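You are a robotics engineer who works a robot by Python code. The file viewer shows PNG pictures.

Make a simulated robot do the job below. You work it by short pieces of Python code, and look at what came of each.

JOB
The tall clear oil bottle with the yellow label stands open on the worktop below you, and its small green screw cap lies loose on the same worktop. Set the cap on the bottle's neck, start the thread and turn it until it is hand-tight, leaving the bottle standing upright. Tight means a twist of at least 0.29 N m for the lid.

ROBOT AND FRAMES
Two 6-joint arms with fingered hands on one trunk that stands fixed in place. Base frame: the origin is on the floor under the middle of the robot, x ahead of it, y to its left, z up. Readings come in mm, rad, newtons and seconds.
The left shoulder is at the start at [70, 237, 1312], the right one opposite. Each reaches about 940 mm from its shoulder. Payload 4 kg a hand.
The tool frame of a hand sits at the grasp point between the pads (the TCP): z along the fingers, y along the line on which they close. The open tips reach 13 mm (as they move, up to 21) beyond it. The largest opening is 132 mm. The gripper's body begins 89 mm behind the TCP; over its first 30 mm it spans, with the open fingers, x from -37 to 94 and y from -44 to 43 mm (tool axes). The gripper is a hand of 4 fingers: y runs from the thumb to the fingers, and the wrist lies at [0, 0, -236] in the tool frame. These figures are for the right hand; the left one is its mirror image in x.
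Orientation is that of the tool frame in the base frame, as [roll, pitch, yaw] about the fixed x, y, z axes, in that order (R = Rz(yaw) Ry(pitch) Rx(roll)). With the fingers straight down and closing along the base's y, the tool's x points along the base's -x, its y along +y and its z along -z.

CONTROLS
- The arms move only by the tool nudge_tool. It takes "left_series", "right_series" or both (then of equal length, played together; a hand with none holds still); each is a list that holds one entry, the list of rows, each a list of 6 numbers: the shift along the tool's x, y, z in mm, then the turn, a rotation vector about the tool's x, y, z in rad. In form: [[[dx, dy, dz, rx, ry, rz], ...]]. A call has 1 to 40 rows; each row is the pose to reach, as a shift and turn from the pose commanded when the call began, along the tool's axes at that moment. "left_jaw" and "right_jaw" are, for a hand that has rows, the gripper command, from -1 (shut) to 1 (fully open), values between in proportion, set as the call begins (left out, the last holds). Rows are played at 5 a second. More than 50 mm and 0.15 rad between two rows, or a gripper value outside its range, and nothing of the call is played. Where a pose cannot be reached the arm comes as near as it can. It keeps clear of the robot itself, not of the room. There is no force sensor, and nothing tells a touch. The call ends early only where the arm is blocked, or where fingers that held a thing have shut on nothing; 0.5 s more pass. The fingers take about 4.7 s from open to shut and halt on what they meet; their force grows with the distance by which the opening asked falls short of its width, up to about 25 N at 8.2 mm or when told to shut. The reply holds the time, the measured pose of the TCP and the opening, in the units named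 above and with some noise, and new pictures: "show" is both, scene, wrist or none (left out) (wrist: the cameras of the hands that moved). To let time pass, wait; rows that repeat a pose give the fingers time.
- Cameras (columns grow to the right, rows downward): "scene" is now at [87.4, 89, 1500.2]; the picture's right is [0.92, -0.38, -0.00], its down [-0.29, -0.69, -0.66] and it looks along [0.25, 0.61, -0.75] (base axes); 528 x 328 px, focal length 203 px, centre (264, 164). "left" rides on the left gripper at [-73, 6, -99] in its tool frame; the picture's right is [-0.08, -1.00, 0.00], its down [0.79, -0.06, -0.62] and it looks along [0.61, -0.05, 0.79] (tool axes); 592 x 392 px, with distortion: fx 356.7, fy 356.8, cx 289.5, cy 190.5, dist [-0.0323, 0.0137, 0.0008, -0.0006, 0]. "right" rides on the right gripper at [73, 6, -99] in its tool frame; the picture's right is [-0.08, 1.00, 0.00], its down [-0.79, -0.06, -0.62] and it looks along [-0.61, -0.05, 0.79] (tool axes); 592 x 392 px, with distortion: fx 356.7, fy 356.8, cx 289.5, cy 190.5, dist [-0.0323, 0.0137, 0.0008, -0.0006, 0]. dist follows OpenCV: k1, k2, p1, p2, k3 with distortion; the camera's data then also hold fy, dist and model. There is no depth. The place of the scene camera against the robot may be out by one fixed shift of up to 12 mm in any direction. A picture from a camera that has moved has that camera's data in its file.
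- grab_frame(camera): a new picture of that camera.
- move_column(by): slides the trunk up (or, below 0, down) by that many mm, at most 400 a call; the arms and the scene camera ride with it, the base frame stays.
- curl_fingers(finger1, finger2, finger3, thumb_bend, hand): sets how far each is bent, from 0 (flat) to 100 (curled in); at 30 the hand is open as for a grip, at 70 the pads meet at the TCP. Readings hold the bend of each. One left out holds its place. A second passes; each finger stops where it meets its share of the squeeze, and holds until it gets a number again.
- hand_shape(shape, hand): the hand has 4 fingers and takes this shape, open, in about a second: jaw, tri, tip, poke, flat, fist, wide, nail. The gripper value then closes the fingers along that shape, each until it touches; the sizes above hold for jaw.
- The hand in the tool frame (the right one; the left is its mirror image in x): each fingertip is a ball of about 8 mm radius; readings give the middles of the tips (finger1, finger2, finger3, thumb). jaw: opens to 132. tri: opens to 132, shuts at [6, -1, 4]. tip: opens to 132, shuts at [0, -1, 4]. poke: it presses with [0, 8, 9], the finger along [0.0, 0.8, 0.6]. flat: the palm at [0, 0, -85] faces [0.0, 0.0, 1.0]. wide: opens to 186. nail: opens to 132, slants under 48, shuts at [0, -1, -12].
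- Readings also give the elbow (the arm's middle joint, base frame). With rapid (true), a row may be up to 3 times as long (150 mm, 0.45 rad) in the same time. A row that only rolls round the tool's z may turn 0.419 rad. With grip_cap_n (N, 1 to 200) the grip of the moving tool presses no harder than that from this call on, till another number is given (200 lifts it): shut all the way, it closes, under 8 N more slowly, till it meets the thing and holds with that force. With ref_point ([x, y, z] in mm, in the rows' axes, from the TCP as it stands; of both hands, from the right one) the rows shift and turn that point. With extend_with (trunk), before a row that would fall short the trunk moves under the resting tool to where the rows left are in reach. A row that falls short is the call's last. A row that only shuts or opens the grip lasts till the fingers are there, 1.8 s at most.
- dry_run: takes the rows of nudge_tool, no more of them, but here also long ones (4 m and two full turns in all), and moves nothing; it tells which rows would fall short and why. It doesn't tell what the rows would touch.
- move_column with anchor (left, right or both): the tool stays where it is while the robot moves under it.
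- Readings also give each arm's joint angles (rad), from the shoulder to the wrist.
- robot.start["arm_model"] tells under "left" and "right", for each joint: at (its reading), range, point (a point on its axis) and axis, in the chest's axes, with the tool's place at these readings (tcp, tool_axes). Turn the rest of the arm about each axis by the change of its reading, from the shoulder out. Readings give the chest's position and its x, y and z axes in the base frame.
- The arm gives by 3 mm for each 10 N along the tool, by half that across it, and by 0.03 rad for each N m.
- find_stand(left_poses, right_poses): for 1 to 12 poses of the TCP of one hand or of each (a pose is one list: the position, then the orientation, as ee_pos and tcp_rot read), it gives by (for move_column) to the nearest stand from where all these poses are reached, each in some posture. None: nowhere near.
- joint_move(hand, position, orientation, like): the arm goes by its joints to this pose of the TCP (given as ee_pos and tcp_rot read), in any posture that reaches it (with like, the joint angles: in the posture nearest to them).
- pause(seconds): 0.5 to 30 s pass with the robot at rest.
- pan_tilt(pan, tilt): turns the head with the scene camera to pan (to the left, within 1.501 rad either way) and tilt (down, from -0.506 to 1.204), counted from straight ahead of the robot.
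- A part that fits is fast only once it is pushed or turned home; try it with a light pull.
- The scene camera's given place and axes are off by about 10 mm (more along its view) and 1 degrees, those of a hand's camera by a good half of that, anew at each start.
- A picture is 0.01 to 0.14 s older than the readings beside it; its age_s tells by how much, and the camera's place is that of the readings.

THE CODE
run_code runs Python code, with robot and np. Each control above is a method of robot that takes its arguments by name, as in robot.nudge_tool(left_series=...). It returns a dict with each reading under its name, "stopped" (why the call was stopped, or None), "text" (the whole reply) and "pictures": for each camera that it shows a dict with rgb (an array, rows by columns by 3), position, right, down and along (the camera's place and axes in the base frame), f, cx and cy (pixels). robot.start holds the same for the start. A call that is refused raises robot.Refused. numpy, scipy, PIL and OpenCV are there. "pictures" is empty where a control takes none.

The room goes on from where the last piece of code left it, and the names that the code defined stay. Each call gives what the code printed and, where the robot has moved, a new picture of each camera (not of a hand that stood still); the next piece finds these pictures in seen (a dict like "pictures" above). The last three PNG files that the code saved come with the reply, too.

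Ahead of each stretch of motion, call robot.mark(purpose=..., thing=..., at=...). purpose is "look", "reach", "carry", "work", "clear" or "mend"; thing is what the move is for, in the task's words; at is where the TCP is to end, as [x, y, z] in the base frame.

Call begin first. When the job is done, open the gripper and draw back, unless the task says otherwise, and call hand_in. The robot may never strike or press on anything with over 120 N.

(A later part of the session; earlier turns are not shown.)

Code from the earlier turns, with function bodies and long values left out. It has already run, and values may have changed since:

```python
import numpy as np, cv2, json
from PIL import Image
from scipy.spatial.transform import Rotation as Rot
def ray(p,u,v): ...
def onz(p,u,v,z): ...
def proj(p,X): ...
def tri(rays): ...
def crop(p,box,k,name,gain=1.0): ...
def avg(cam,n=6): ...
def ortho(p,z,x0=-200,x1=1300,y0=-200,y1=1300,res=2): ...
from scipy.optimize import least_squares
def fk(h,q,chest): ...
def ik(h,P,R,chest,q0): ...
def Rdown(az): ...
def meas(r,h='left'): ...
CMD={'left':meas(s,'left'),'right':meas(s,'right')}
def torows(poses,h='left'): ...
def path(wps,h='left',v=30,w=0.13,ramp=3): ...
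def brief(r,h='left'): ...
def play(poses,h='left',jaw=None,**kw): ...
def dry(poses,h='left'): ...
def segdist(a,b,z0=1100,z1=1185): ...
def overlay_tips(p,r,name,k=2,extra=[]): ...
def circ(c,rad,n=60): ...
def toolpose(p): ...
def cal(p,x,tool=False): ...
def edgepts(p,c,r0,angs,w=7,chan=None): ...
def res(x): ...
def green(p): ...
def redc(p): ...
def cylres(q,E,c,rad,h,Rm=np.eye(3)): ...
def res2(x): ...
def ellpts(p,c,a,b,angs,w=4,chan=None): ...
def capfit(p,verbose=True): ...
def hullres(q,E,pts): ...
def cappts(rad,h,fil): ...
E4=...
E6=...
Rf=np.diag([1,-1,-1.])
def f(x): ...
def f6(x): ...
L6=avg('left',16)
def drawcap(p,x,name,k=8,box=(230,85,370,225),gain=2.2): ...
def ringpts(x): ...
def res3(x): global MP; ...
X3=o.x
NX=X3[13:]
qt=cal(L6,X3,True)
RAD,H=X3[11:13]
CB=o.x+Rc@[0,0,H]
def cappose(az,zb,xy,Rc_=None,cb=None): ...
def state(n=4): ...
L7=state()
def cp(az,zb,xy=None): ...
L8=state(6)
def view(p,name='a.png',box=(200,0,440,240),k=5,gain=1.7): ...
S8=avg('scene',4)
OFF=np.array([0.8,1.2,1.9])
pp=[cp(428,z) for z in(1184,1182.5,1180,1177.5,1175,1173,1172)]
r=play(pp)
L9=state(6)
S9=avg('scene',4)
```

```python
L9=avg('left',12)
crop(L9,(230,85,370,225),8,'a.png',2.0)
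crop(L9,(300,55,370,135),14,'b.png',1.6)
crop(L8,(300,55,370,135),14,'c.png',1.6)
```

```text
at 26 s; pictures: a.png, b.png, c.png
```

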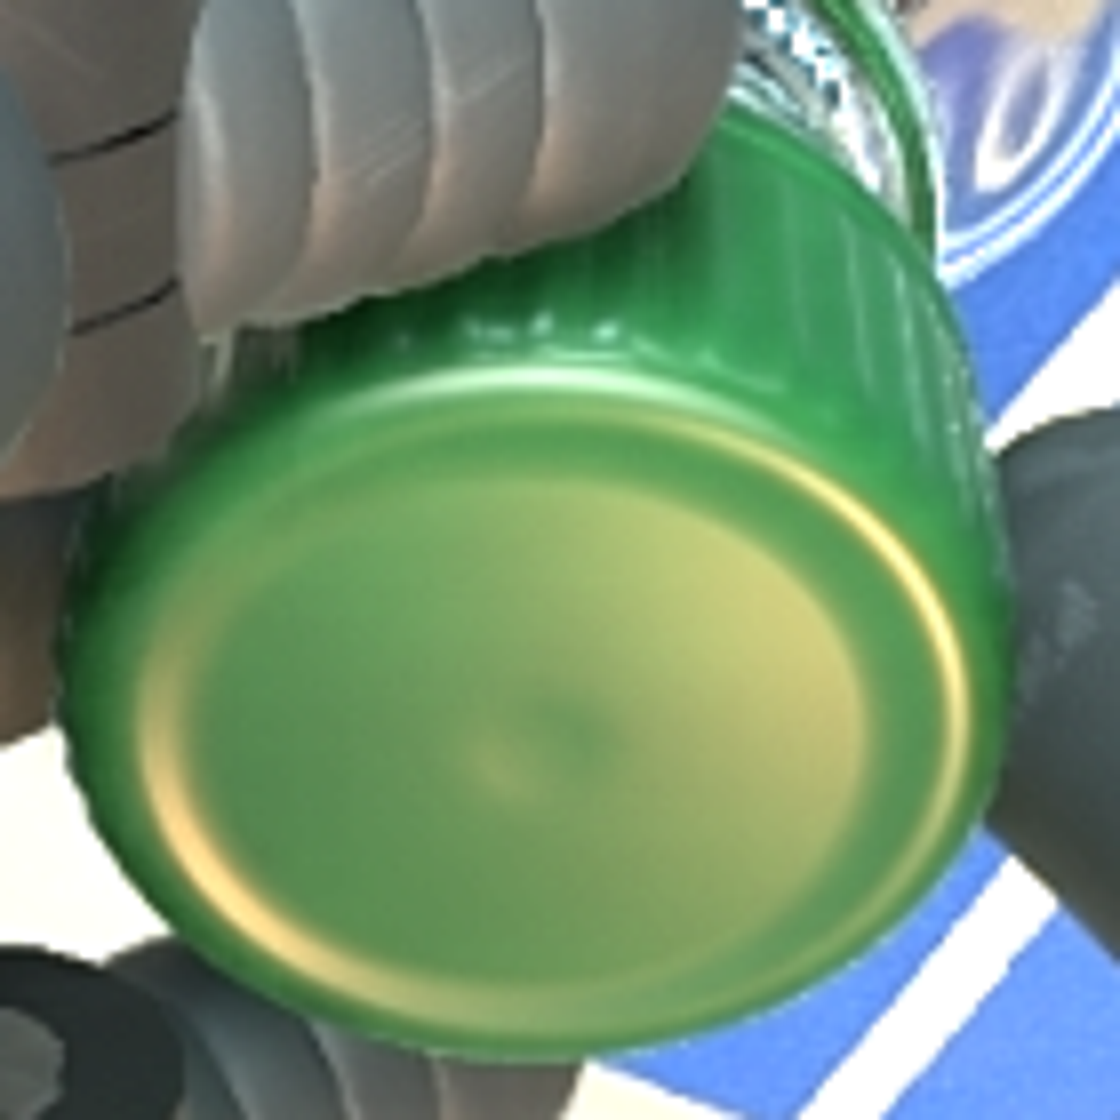

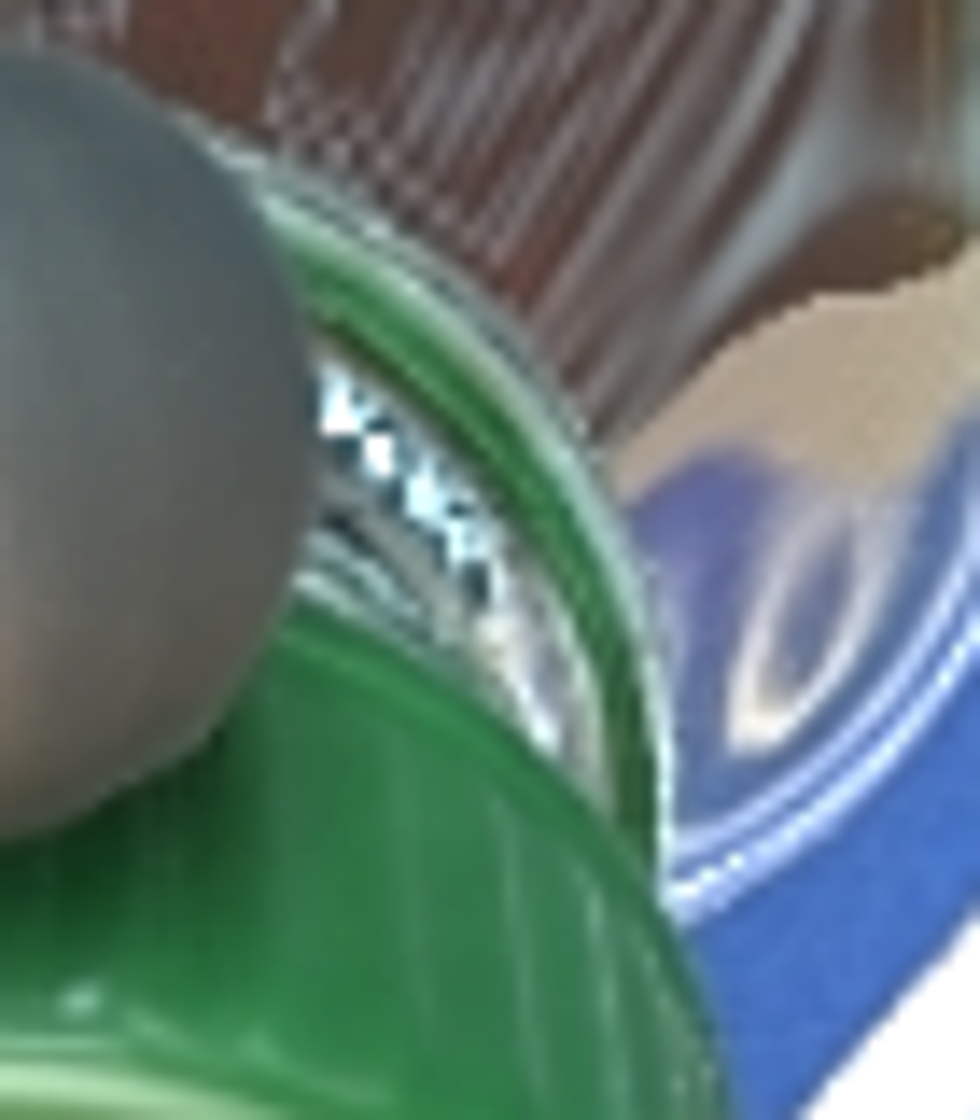

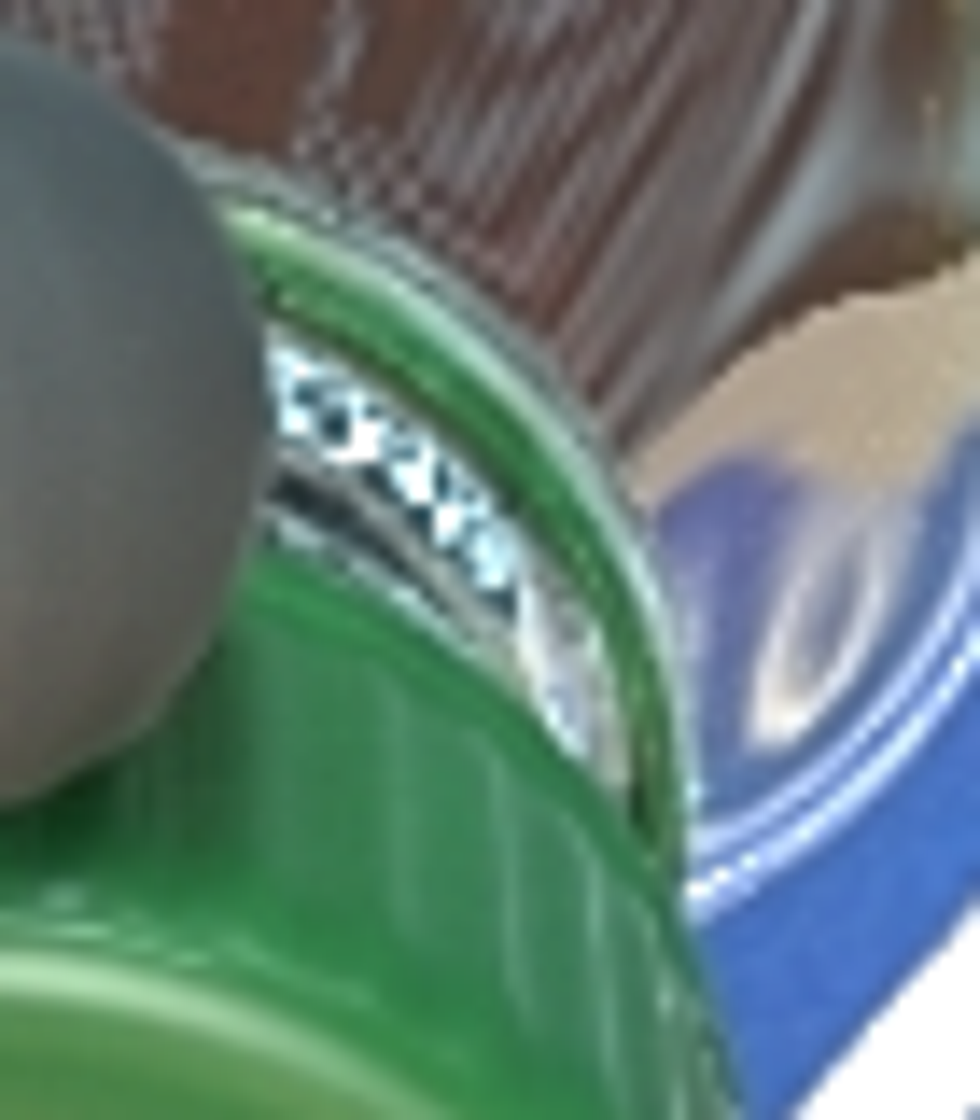

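```python
E9=np.array([(722,103),(790,135),(860,185),(920,250),(962,335),(990,450),(1015,610),(1015,700),(982,825),(915,920),(810,997),(690,1045),(560,1063),(430,1056),(300,1015),(180,938),(105,845),(62,730),(56,640),(76,525)])/8+[230,85]-.5
def fitcap(E,fixx=None):
    if fixx is None:
        o=least_squares(lambda x:hullres(qt,E,cappts(RAD,H,2.0)@(Rot.from_rotvec([x[3],x[4],0]).as_matrix()@Rf).T+x[:3]),[.1,.1,-4,.001,.001]);x=o.x
    else:
        o=least_squares(lambda x:hullres(qt,E,cappts(RAD,H,2.0)@(Rot.from_rotvec([fixx,x[3],0]).as_matrix()@Rf).T+x[:3]),[.1,.1,-4,.001]);x=np.r_[o.x[:3],fixx,o.x[3]]
    print(x,'max',np.abs(o.fun).max().round(2),'bottom',x[:3]+Rot.from_rotvec([x[3],x[4],0]).apply([0,0,H]));return x
fitcap(E4);fitcap(E6);x9=fitcap(E9);fitcap(E6,.035);x9=fitcap(E9,.035)
# ridge highlight ellipse on top
T9=np.array([(530,405),(700,425),(820,490),(910,585),(958,700),(935,830),(830,945),(690,1005),(530,1022),(380,990),(250,920),(170,820),(150,720),(190,590),(300,475)])/8+[230,85]-.5
I9=np.array([(540,478),(680,500),(790,575),(868,720),(800,880),(680,955),(530,985),(380,955),(260,880),(200,735),(250,590),(380,505)])/8+[230,85]-.5
I6=np.array([(530,418),(680,450),(800,540),(858,680),(800,850),(680,935),(520,962),(370,925),(250,830),(205,680),(260,530),(380,445)])/8+[230,85]-.5
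for E,rad in((T9,14.5),(I9,12),(I6,12)):
    o=least_squares(lambda x:hullres(qt,E,circ([0,0,0],rad,90)@(Rot.from_rotvec([x[3],x[4],0]).as_matrix()@Rf).T+x[:3]),[.1,.1,-4,.001,.001]);print(o.x)
r9=np.array([(280,235),(370,290),(460,375),(540,470),(605,590),(645,720),(658,850)])/14+[300,55]-.5
r8=np.array([(230,215),(330,260),(440,335),(530,425),(605,540),(660,680),(682,830)])/14+[300,55]-.5
for p,E in((L8,r8),(L9,r9)):
    o=least_squares(lambda x:hullres(cal(p,X3),E,ringpts(np.r_[x,NX[2:4]])),NX[:2]);P,R=toolpose(p);print(o.x,'mouth in tool',R.T@(np.r_[o.x,NX[4]]-P),o.fun.round(1))
drawcap(L9,x9,'a.png')
for p in(L8,L9,L7,L6):
    g=cv2.cvtColor(p['rgb'],cv2.COLOR_RGB2GRAY);q=cal(p,X3);c=proj(q,onz(cal(L8,X3),562,146,912)).astype(np.float32)
    c=cv2.cornerSubPix(p['rgb'][...,0].copy(),c.reshape(1,1,2),(5,5),(-1,-1),(3,30,.01)).ravel();print(c,onz(q,*c,912))
```

```text
[ 0.961 -0.231 -3.745  0.003  0.003] max 1.04 bottom [ 1.014 -0.296 14.961]
[-0.787  3.115 -4.757  0.081  0.033] max 0.69 bottom [-0.163  1.606 13.877]
[ 0.415  2.732 -6.459  0.034 -0.061] max 0.91 bottom [-0.73   2.096 12.201]
[-0.676  2.801 -5.133  0.035  0.001] max 1.13 bottom [-0.666  2.146 13.561]
[ 0.404  2.74  -6.449  0.035 -0.06 ] max 0.91 bottom [-0.715  2.085 12.212]
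[-0.198  2.071 -7.134  0.026 -0.089]
[-0.067  2.823 -7.308  0.008 -0.092]
[-0.189  2.869 -4.89   0.046  0.011]
[433.762 526.612] mouth in tool [-0.089  1.344 15.611] [ 0.2  0.1 -0.1 -0.2 -0.2  0.1  0.2]
[433.434 527.835] mouth in tool [-1.616  2.775 12.015] [ 0.3  0.2 -0.4 -0.3 -0.1  0.2  0.2]
[562.804 146.809] [179.588 762.945 912.   ]
[564.987 148.432] [179.075 765.043 912.   ]
Traceback (most recent call last):
  File "code30", line 23, in <module>
    c=cv2.cornerSubPix(p['rgb'][...,0].copy(),c.reshape(1,1,2),(5,5),(-1,-1),(3,30,.01)).ravel();print(c,onz(q,*c,912))
      ~~~~~~~~~~~~~~~~^^^^^^^^^^^^^^^^^^^^^^^^^^^^^^^^^^^^^^^^^^^^^^^^^^^^^^^^^^^^^^^^^^
cv2.error: OpenCV(4.12.0) /io/opencv/modules/imgproc/src/cornersubpix.cpp:99: error: (-215:Assertion failed) Rect(0, 0, src.cols, src.rows).contains(cT) in function 'cornerSubPix'
at 26 s; pictures: a.png
```

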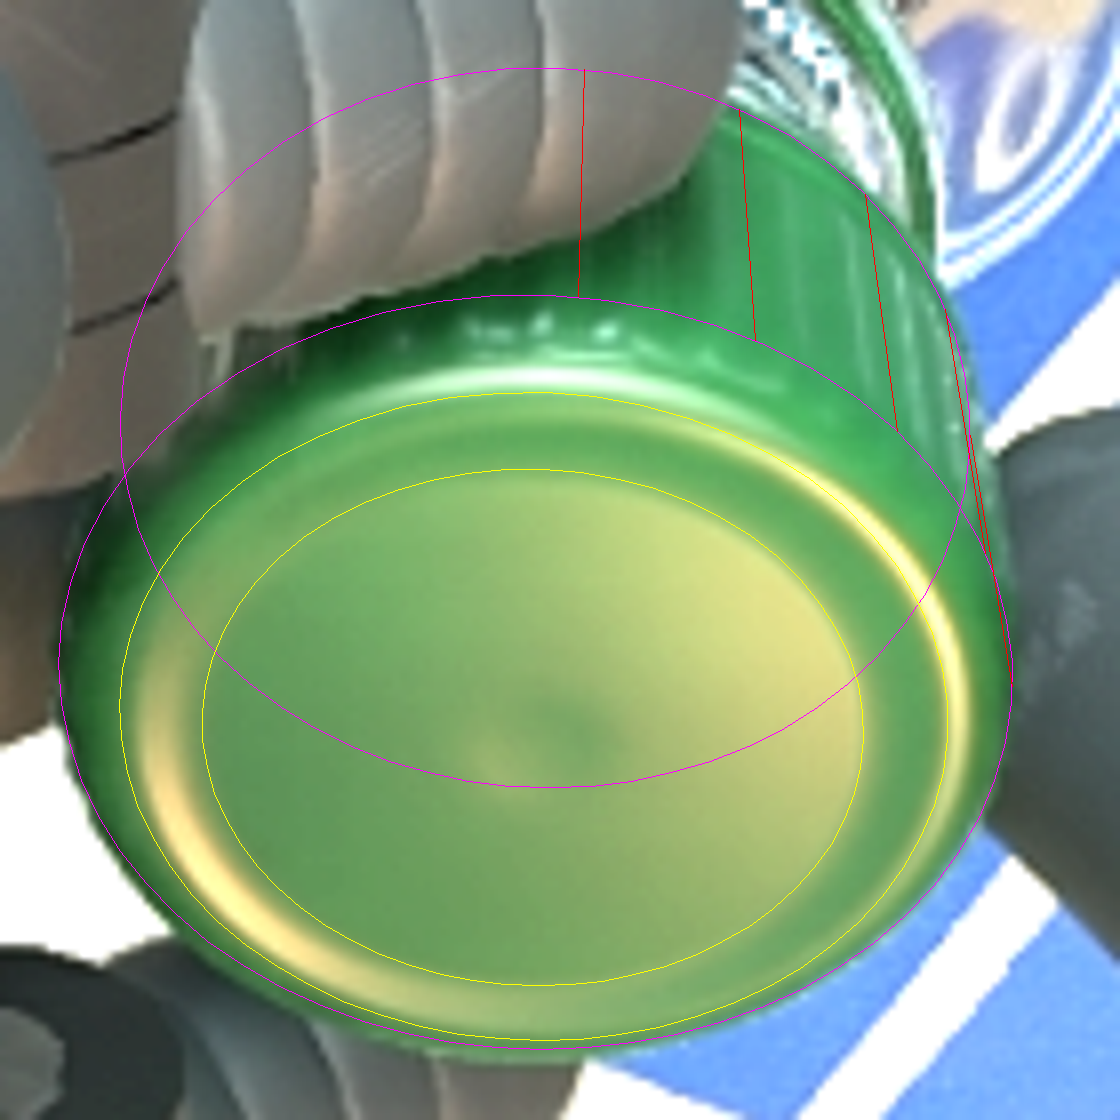

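```python
robot.mark(purpose="mend",thing="small green screw cap",at=[432,528,1190])
p0,R0=CMD['left'];sh=R0@np.array([-1.8,0.5,0]);sh[2]=0
pp=[(p0+[0,0,4],R0),(p0+[0,0,7.5]+.3*sh,R0),(p0+[0,0,8.5]+.7*sh,R0),(p0+[0,0,8.3]+sh,R0)]
r=play(pp);L10=state(10);view(L10)
crop(L10,(230,85,370,225),8,'b.png',2.0)
crop(L10,(300,55,370,135),14,'c.png',1.6)
```

```text
t 27.7 stopped None
  ee_pos [430.9, 528.9, 1193.9]
  tcp_rot [3.109, 0.02, 1.189]
  width 19.0
  bend [71.0, 60.0, 71.0, 62.0]
  fingertips [[-23.2, 4.8, 5.4], [0.1, 24.7, 3.8], [23.0, 5.0, 5.5], [0.3, -22.1, 3.2]]
  joint angles [0.108, 2.007, 0.0, 1.744, -1.096, 1.576, 2.916]
  elbow [85.4, 560.9, 1405.5]
  chest [1.1, -0.1, 1252.9]
  err [-1.863  0.401 -1.779] [0.001 0.002 0.002]
  TRUE [ 431.3    528.506 1193.909] err [-1.463  0.006 -1.77 ] [0.7 1.4 1.6] cap bottom [ 433.402  526.771 1180.426]
at 28 s; pictures: scene, a.png, b.png, c.png
```

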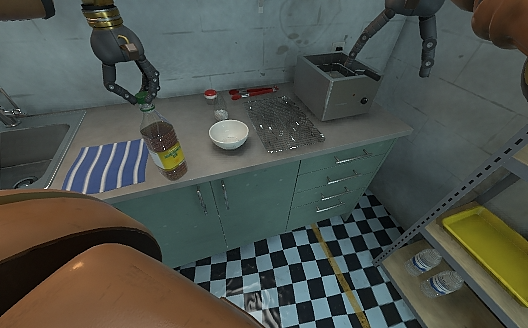

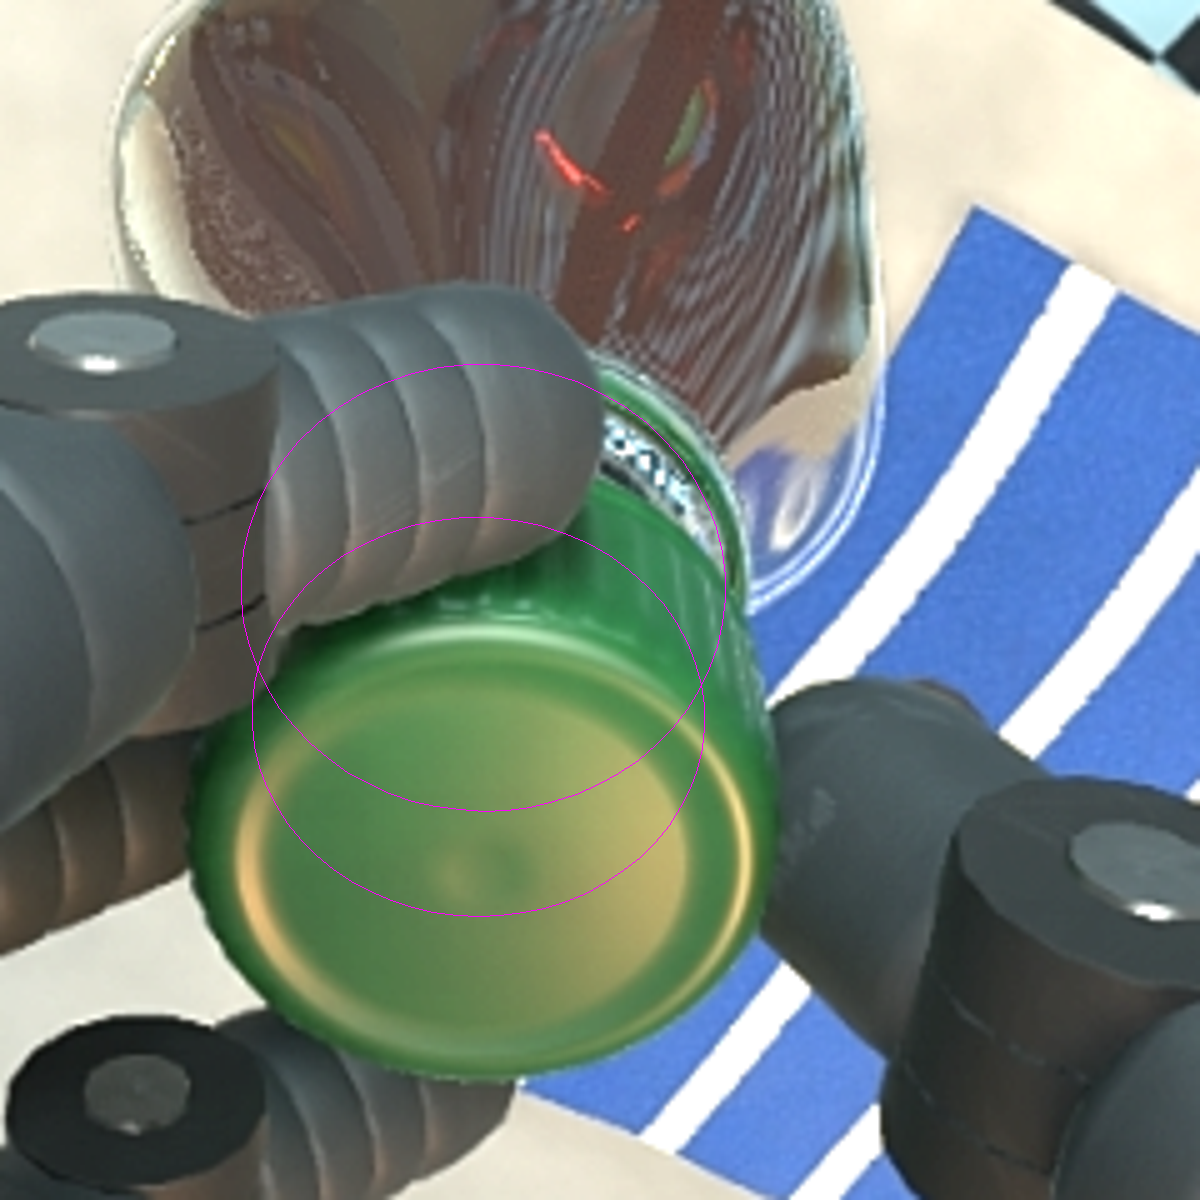

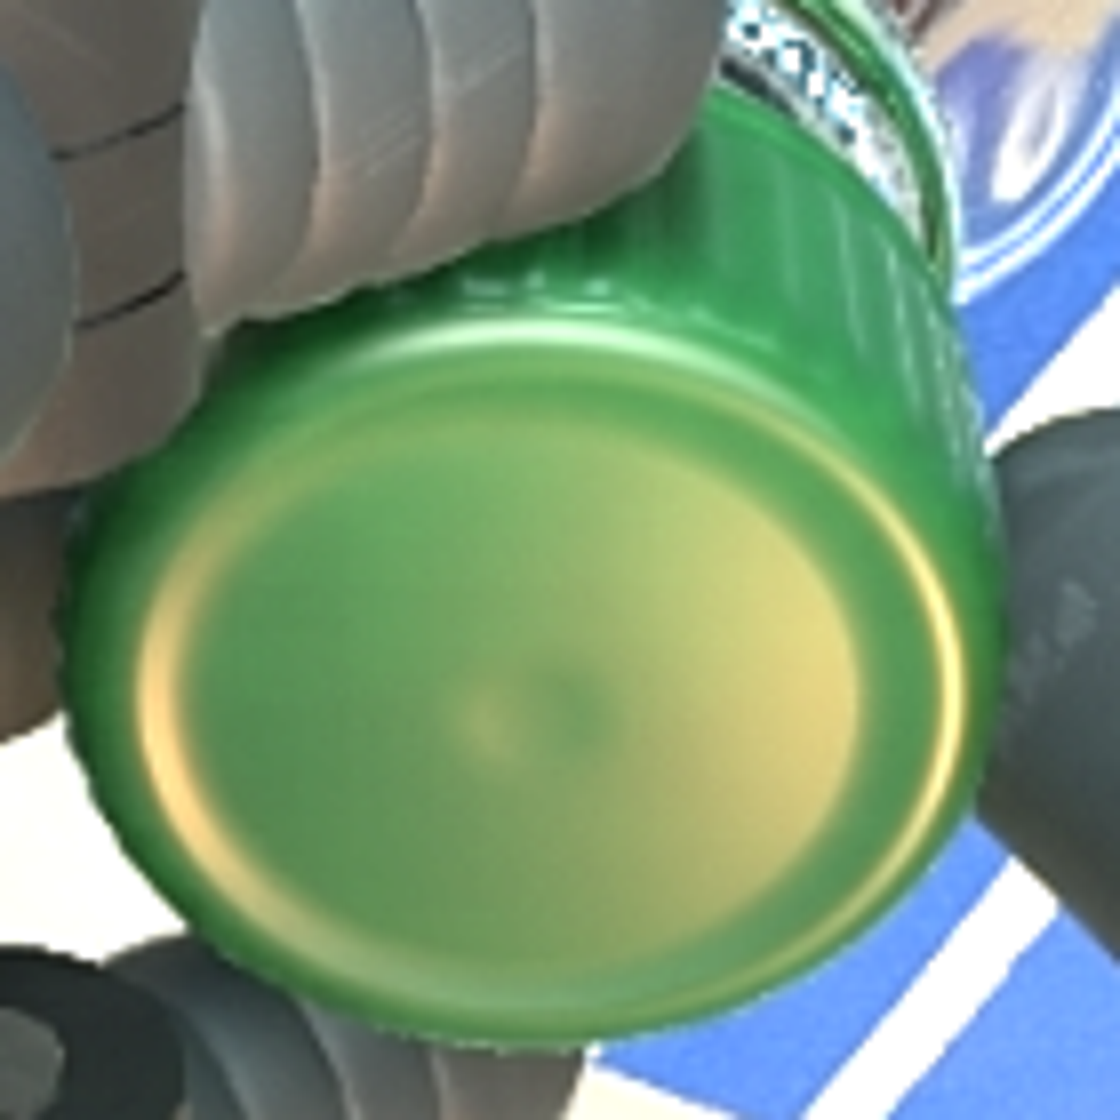

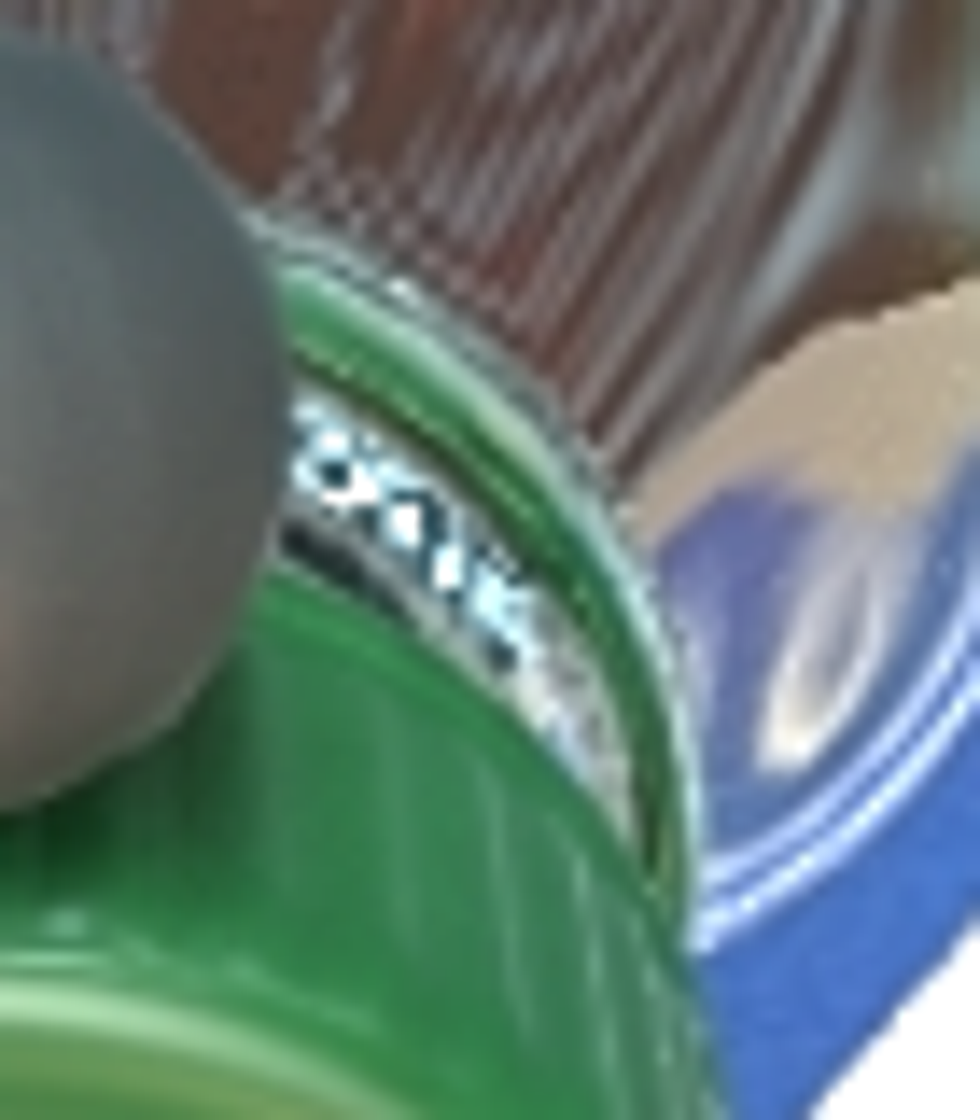

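```python
robot.mark(purpose="carry",thing="small green screw cap",at=[432,528,1188])
p0,R0=CMD['left']
r=play([(p0-[0,0,z],R0) for z in(1.5,3,4.5,6)]);L11=state(10);view(L11)
crop(L11,(230,85,370,225),8,'b.png',2.0)
```

```text
t 28.9 stopped None
  ee_pos [431.1, 529.6, 1189.7]
  tcp_rot [3.109, 0.022, 1.189]
  width 18.6
  bend [71.0, 60.0, 71.0, 62.0]
  fingertips [[-23.2, 4.8, 5.4], [0.1, 24.7, 3.8], [22.4, 5.7, 4.4], [-0.7, -22.8, 3.4]]
  joint angles [0.12, 1.981, 0.0, 1.754, -1.121, 1.588, 2.929]
  elbow [82.2, 562.6, 1401.7]
  chest [1.1, -0.0, 1252.9]
  err [-1.663  1.101  0.021] [-0.001  0.003  0.002]
  TRUE [ 431.013  528.634 1188.697] err [-1.749  0.134 -0.982] [-1.2  0.8  2.3] cap bottom [ 433.124  526.875 1175.218]
at 29 s; pictures: scene, left, a.png, b.png
```

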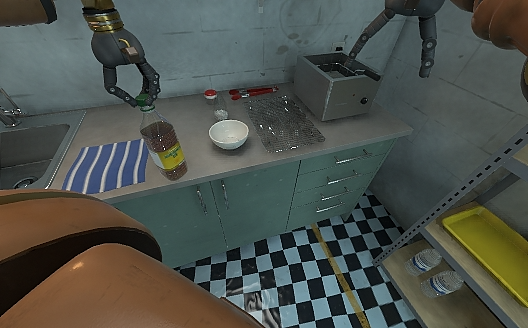

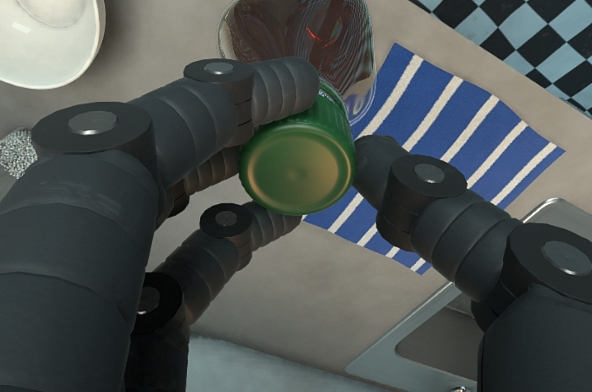

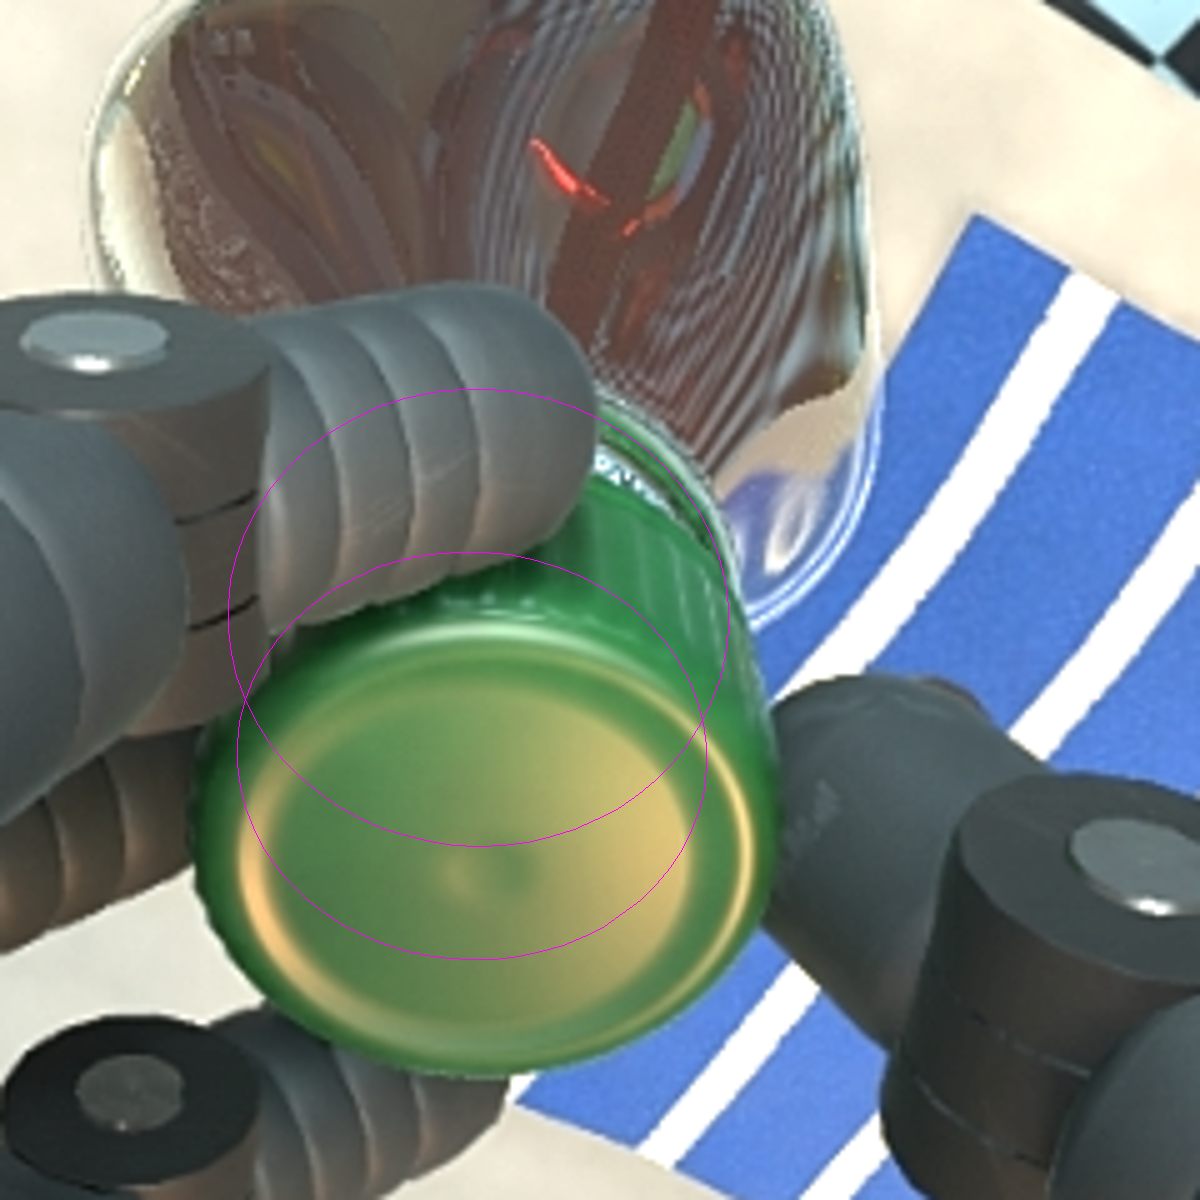

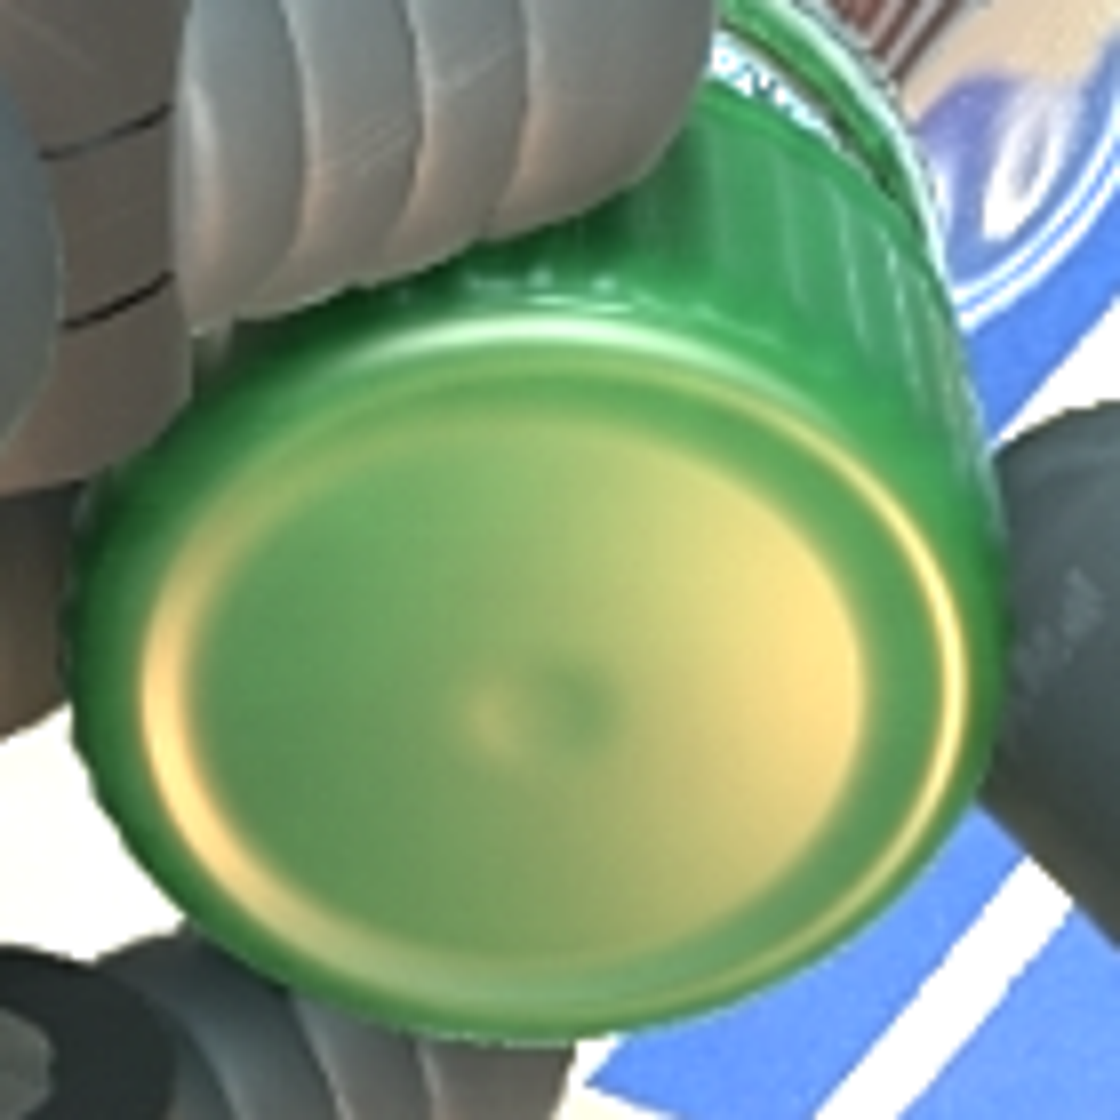

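```python
p0,R0=CMD['left']
r=play([(p0-[0,0,z],R0) for z in(1.5,3,4.5)]);L12=state(10);view(L12)
crop(L12,(230,85,370,225),8,'b.png',2.0)
S12=avg('scene',6);crop(S12,(100,40,220,190),8,'c.png',1.3)
```

```text
t 29.9 stopped None
  ee_pos [431.0, 528.3, 1185.2]
  tcp_rot [3.11, 0.018, 1.187]
  width 19.1
  bend [71.0, 60.0, 71.0, 62.0]
  fingertips [[-23.3, 6.7, 5.5], [0.0, 25.0, 5.4], [22.4, 5.7, 4.4], [0.6, -21.9, 2.9]]
  joint angles [0.119, 1.97, 0.0, 1.763, -1.134, 1.585, 2.936]
  elbow [84.9, 568.2, 1393.0]
  chest [1.0, -0.4, 1253.0]
  err [-1.763 -0.199  0.021] [0.003 0.002 0.   ]
  TRUE [ 431.26   527.761 1184.519] err [-1.503 -0.739 -0.66 ] [ 3.6  0.9 -0. ] cap bottom [ 433.365  526.062 1171.031]
at 30 s; pictures: scene, left, a.png, b.png, c.png
```

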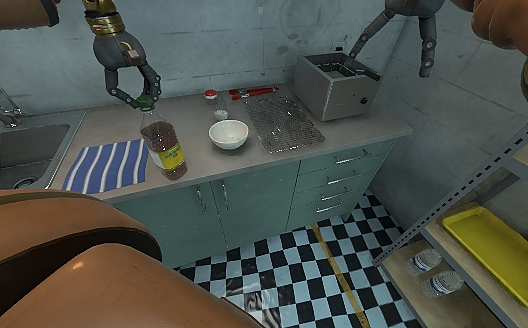

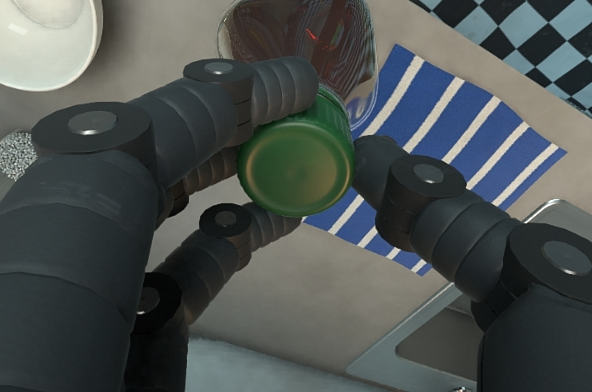

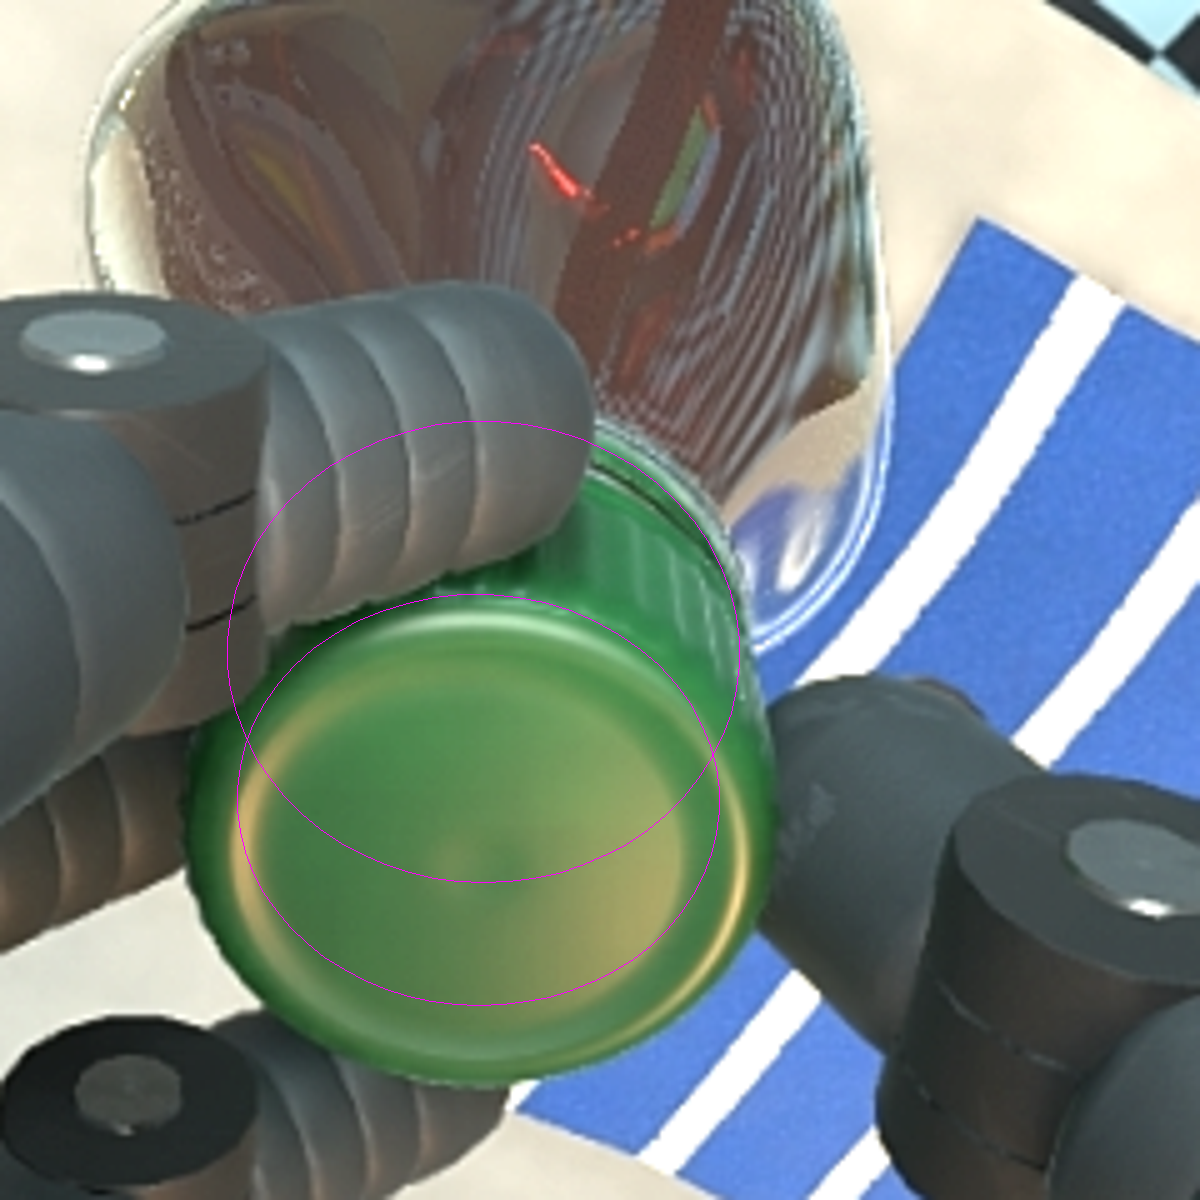

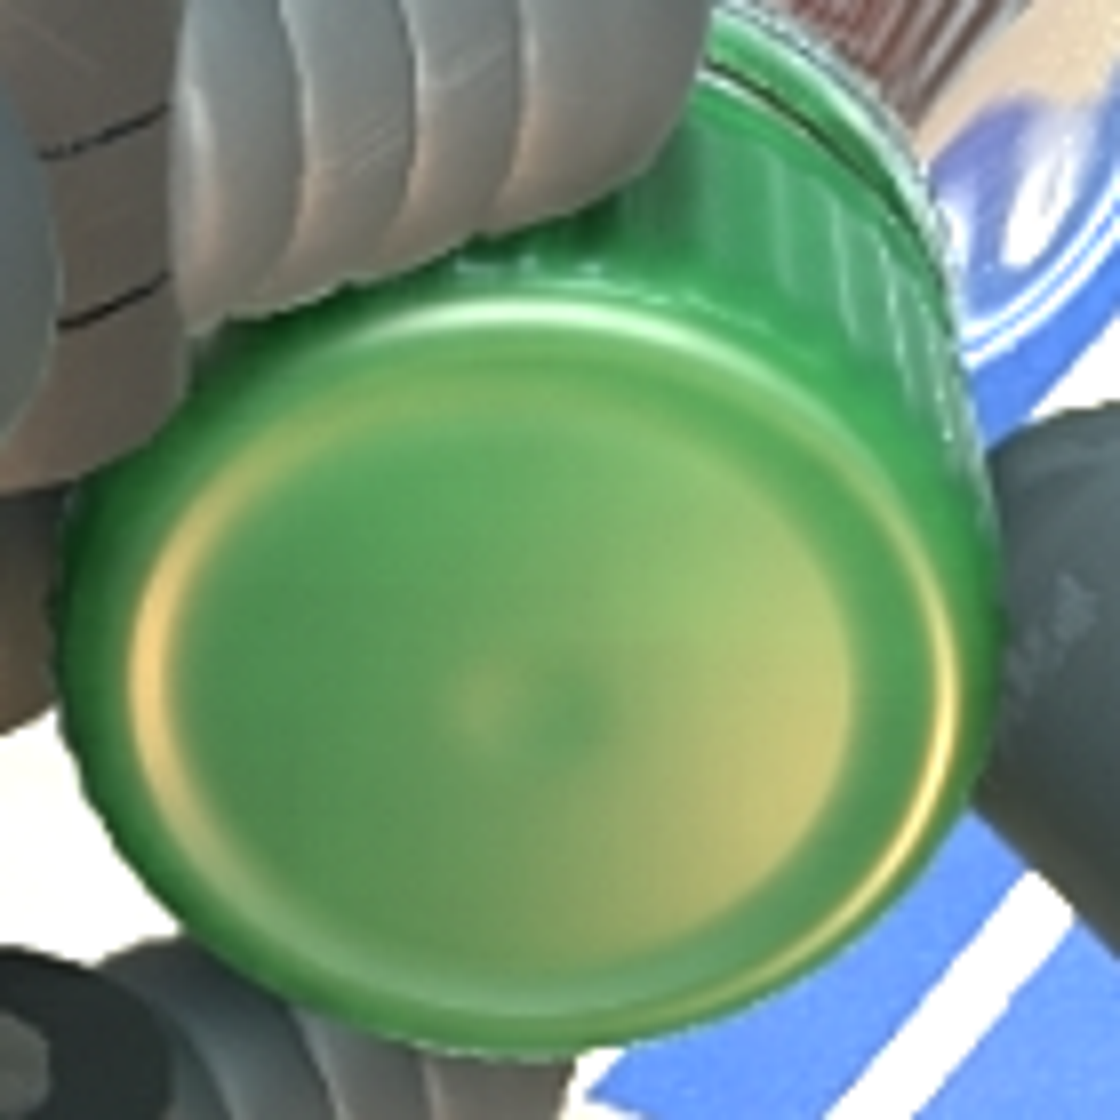

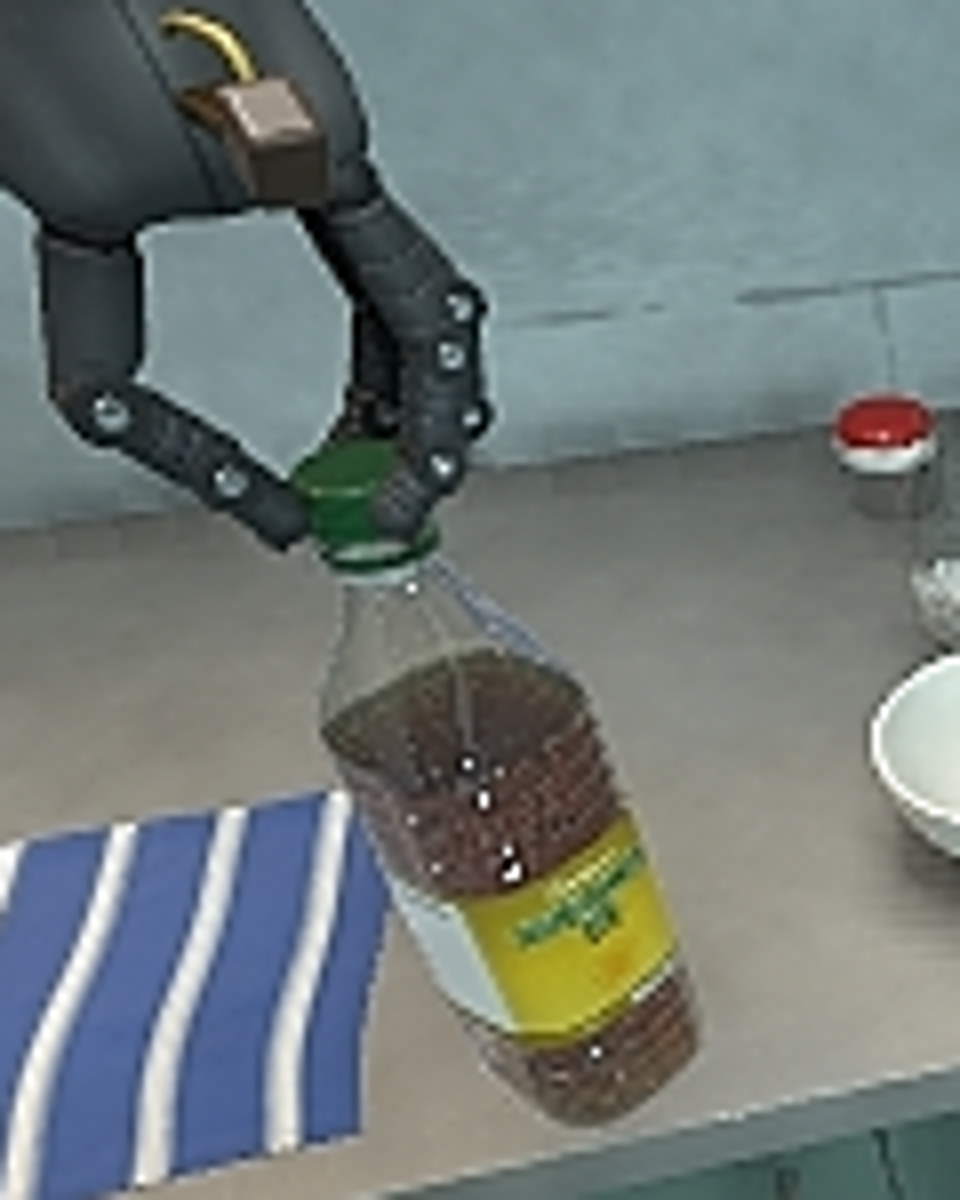

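```python
robot.mark(purpose="work",thing="small green screw cap",at=[433,527,1182])
p0,R0=CMD['left'];AX=p0+R0@CB;print(AX)
def turn(a0,a1,z0,z1,step=8.,lead=0.,xy=None):
    n=int(np.ceil(abs(a1-a0)/step))+1;sp=np.ones(n);sp[0]=sp[-1]=.5;t=np.cumsum(sp)/sp.sum()
    return [cappose(a0+(a1-a0)*u,z0-lead*min(1,(i+1)/3)+(z1-z0+lead)*u,AX[:2] if xy is None else xy) for i,u in enumerate(t)]
pp=turn(428,278,AX[2],AX[2]-3.3,lead=2.0)
r=play(pp);L13=state(10);view(L13)
crop(L13,(230,85,370,225),8,'b.png',2.0)
S13=avg('scene',6);crop(S13,(100,40,220,190),8,'c.png',1.3)
```

```text
[ 434.88   526.752 1171.7  ]
t 34.3 stopped None
  ee_pos [436.5, 527.6, 1182.9]
  tcp_rot [3.112, 0.017, -1.433]
  width 19.0
  bend [71.0, 60.0, 71.0, 62.0]
  fingertips [[-22.5, 5.0, 6.3], [0.0, 25.0, 5.4], [23.2, 5.3, 5.9], [0.6, -21.9, 2.9]]
  joint angles [0.0, 2.096, 0.0, 1.737, -1.058, 1.522, 0.281]
  elbow [102.2, 546.5, 1433.8]
  chest [0.9, -0.5, 1253.0]
  err [-1.087  1.302  1.021] [-0.002 -0.006 -0.002]
  TRUE [ 435.988  527.709 1182.568] err [-1.599  1.411  0.689] [-1.5 -5.2 -3.5] cap bottom [ 433.352  528.152 1169.075]
at 34 s; pictures: scene, left, a.png, b.png, c.png
```

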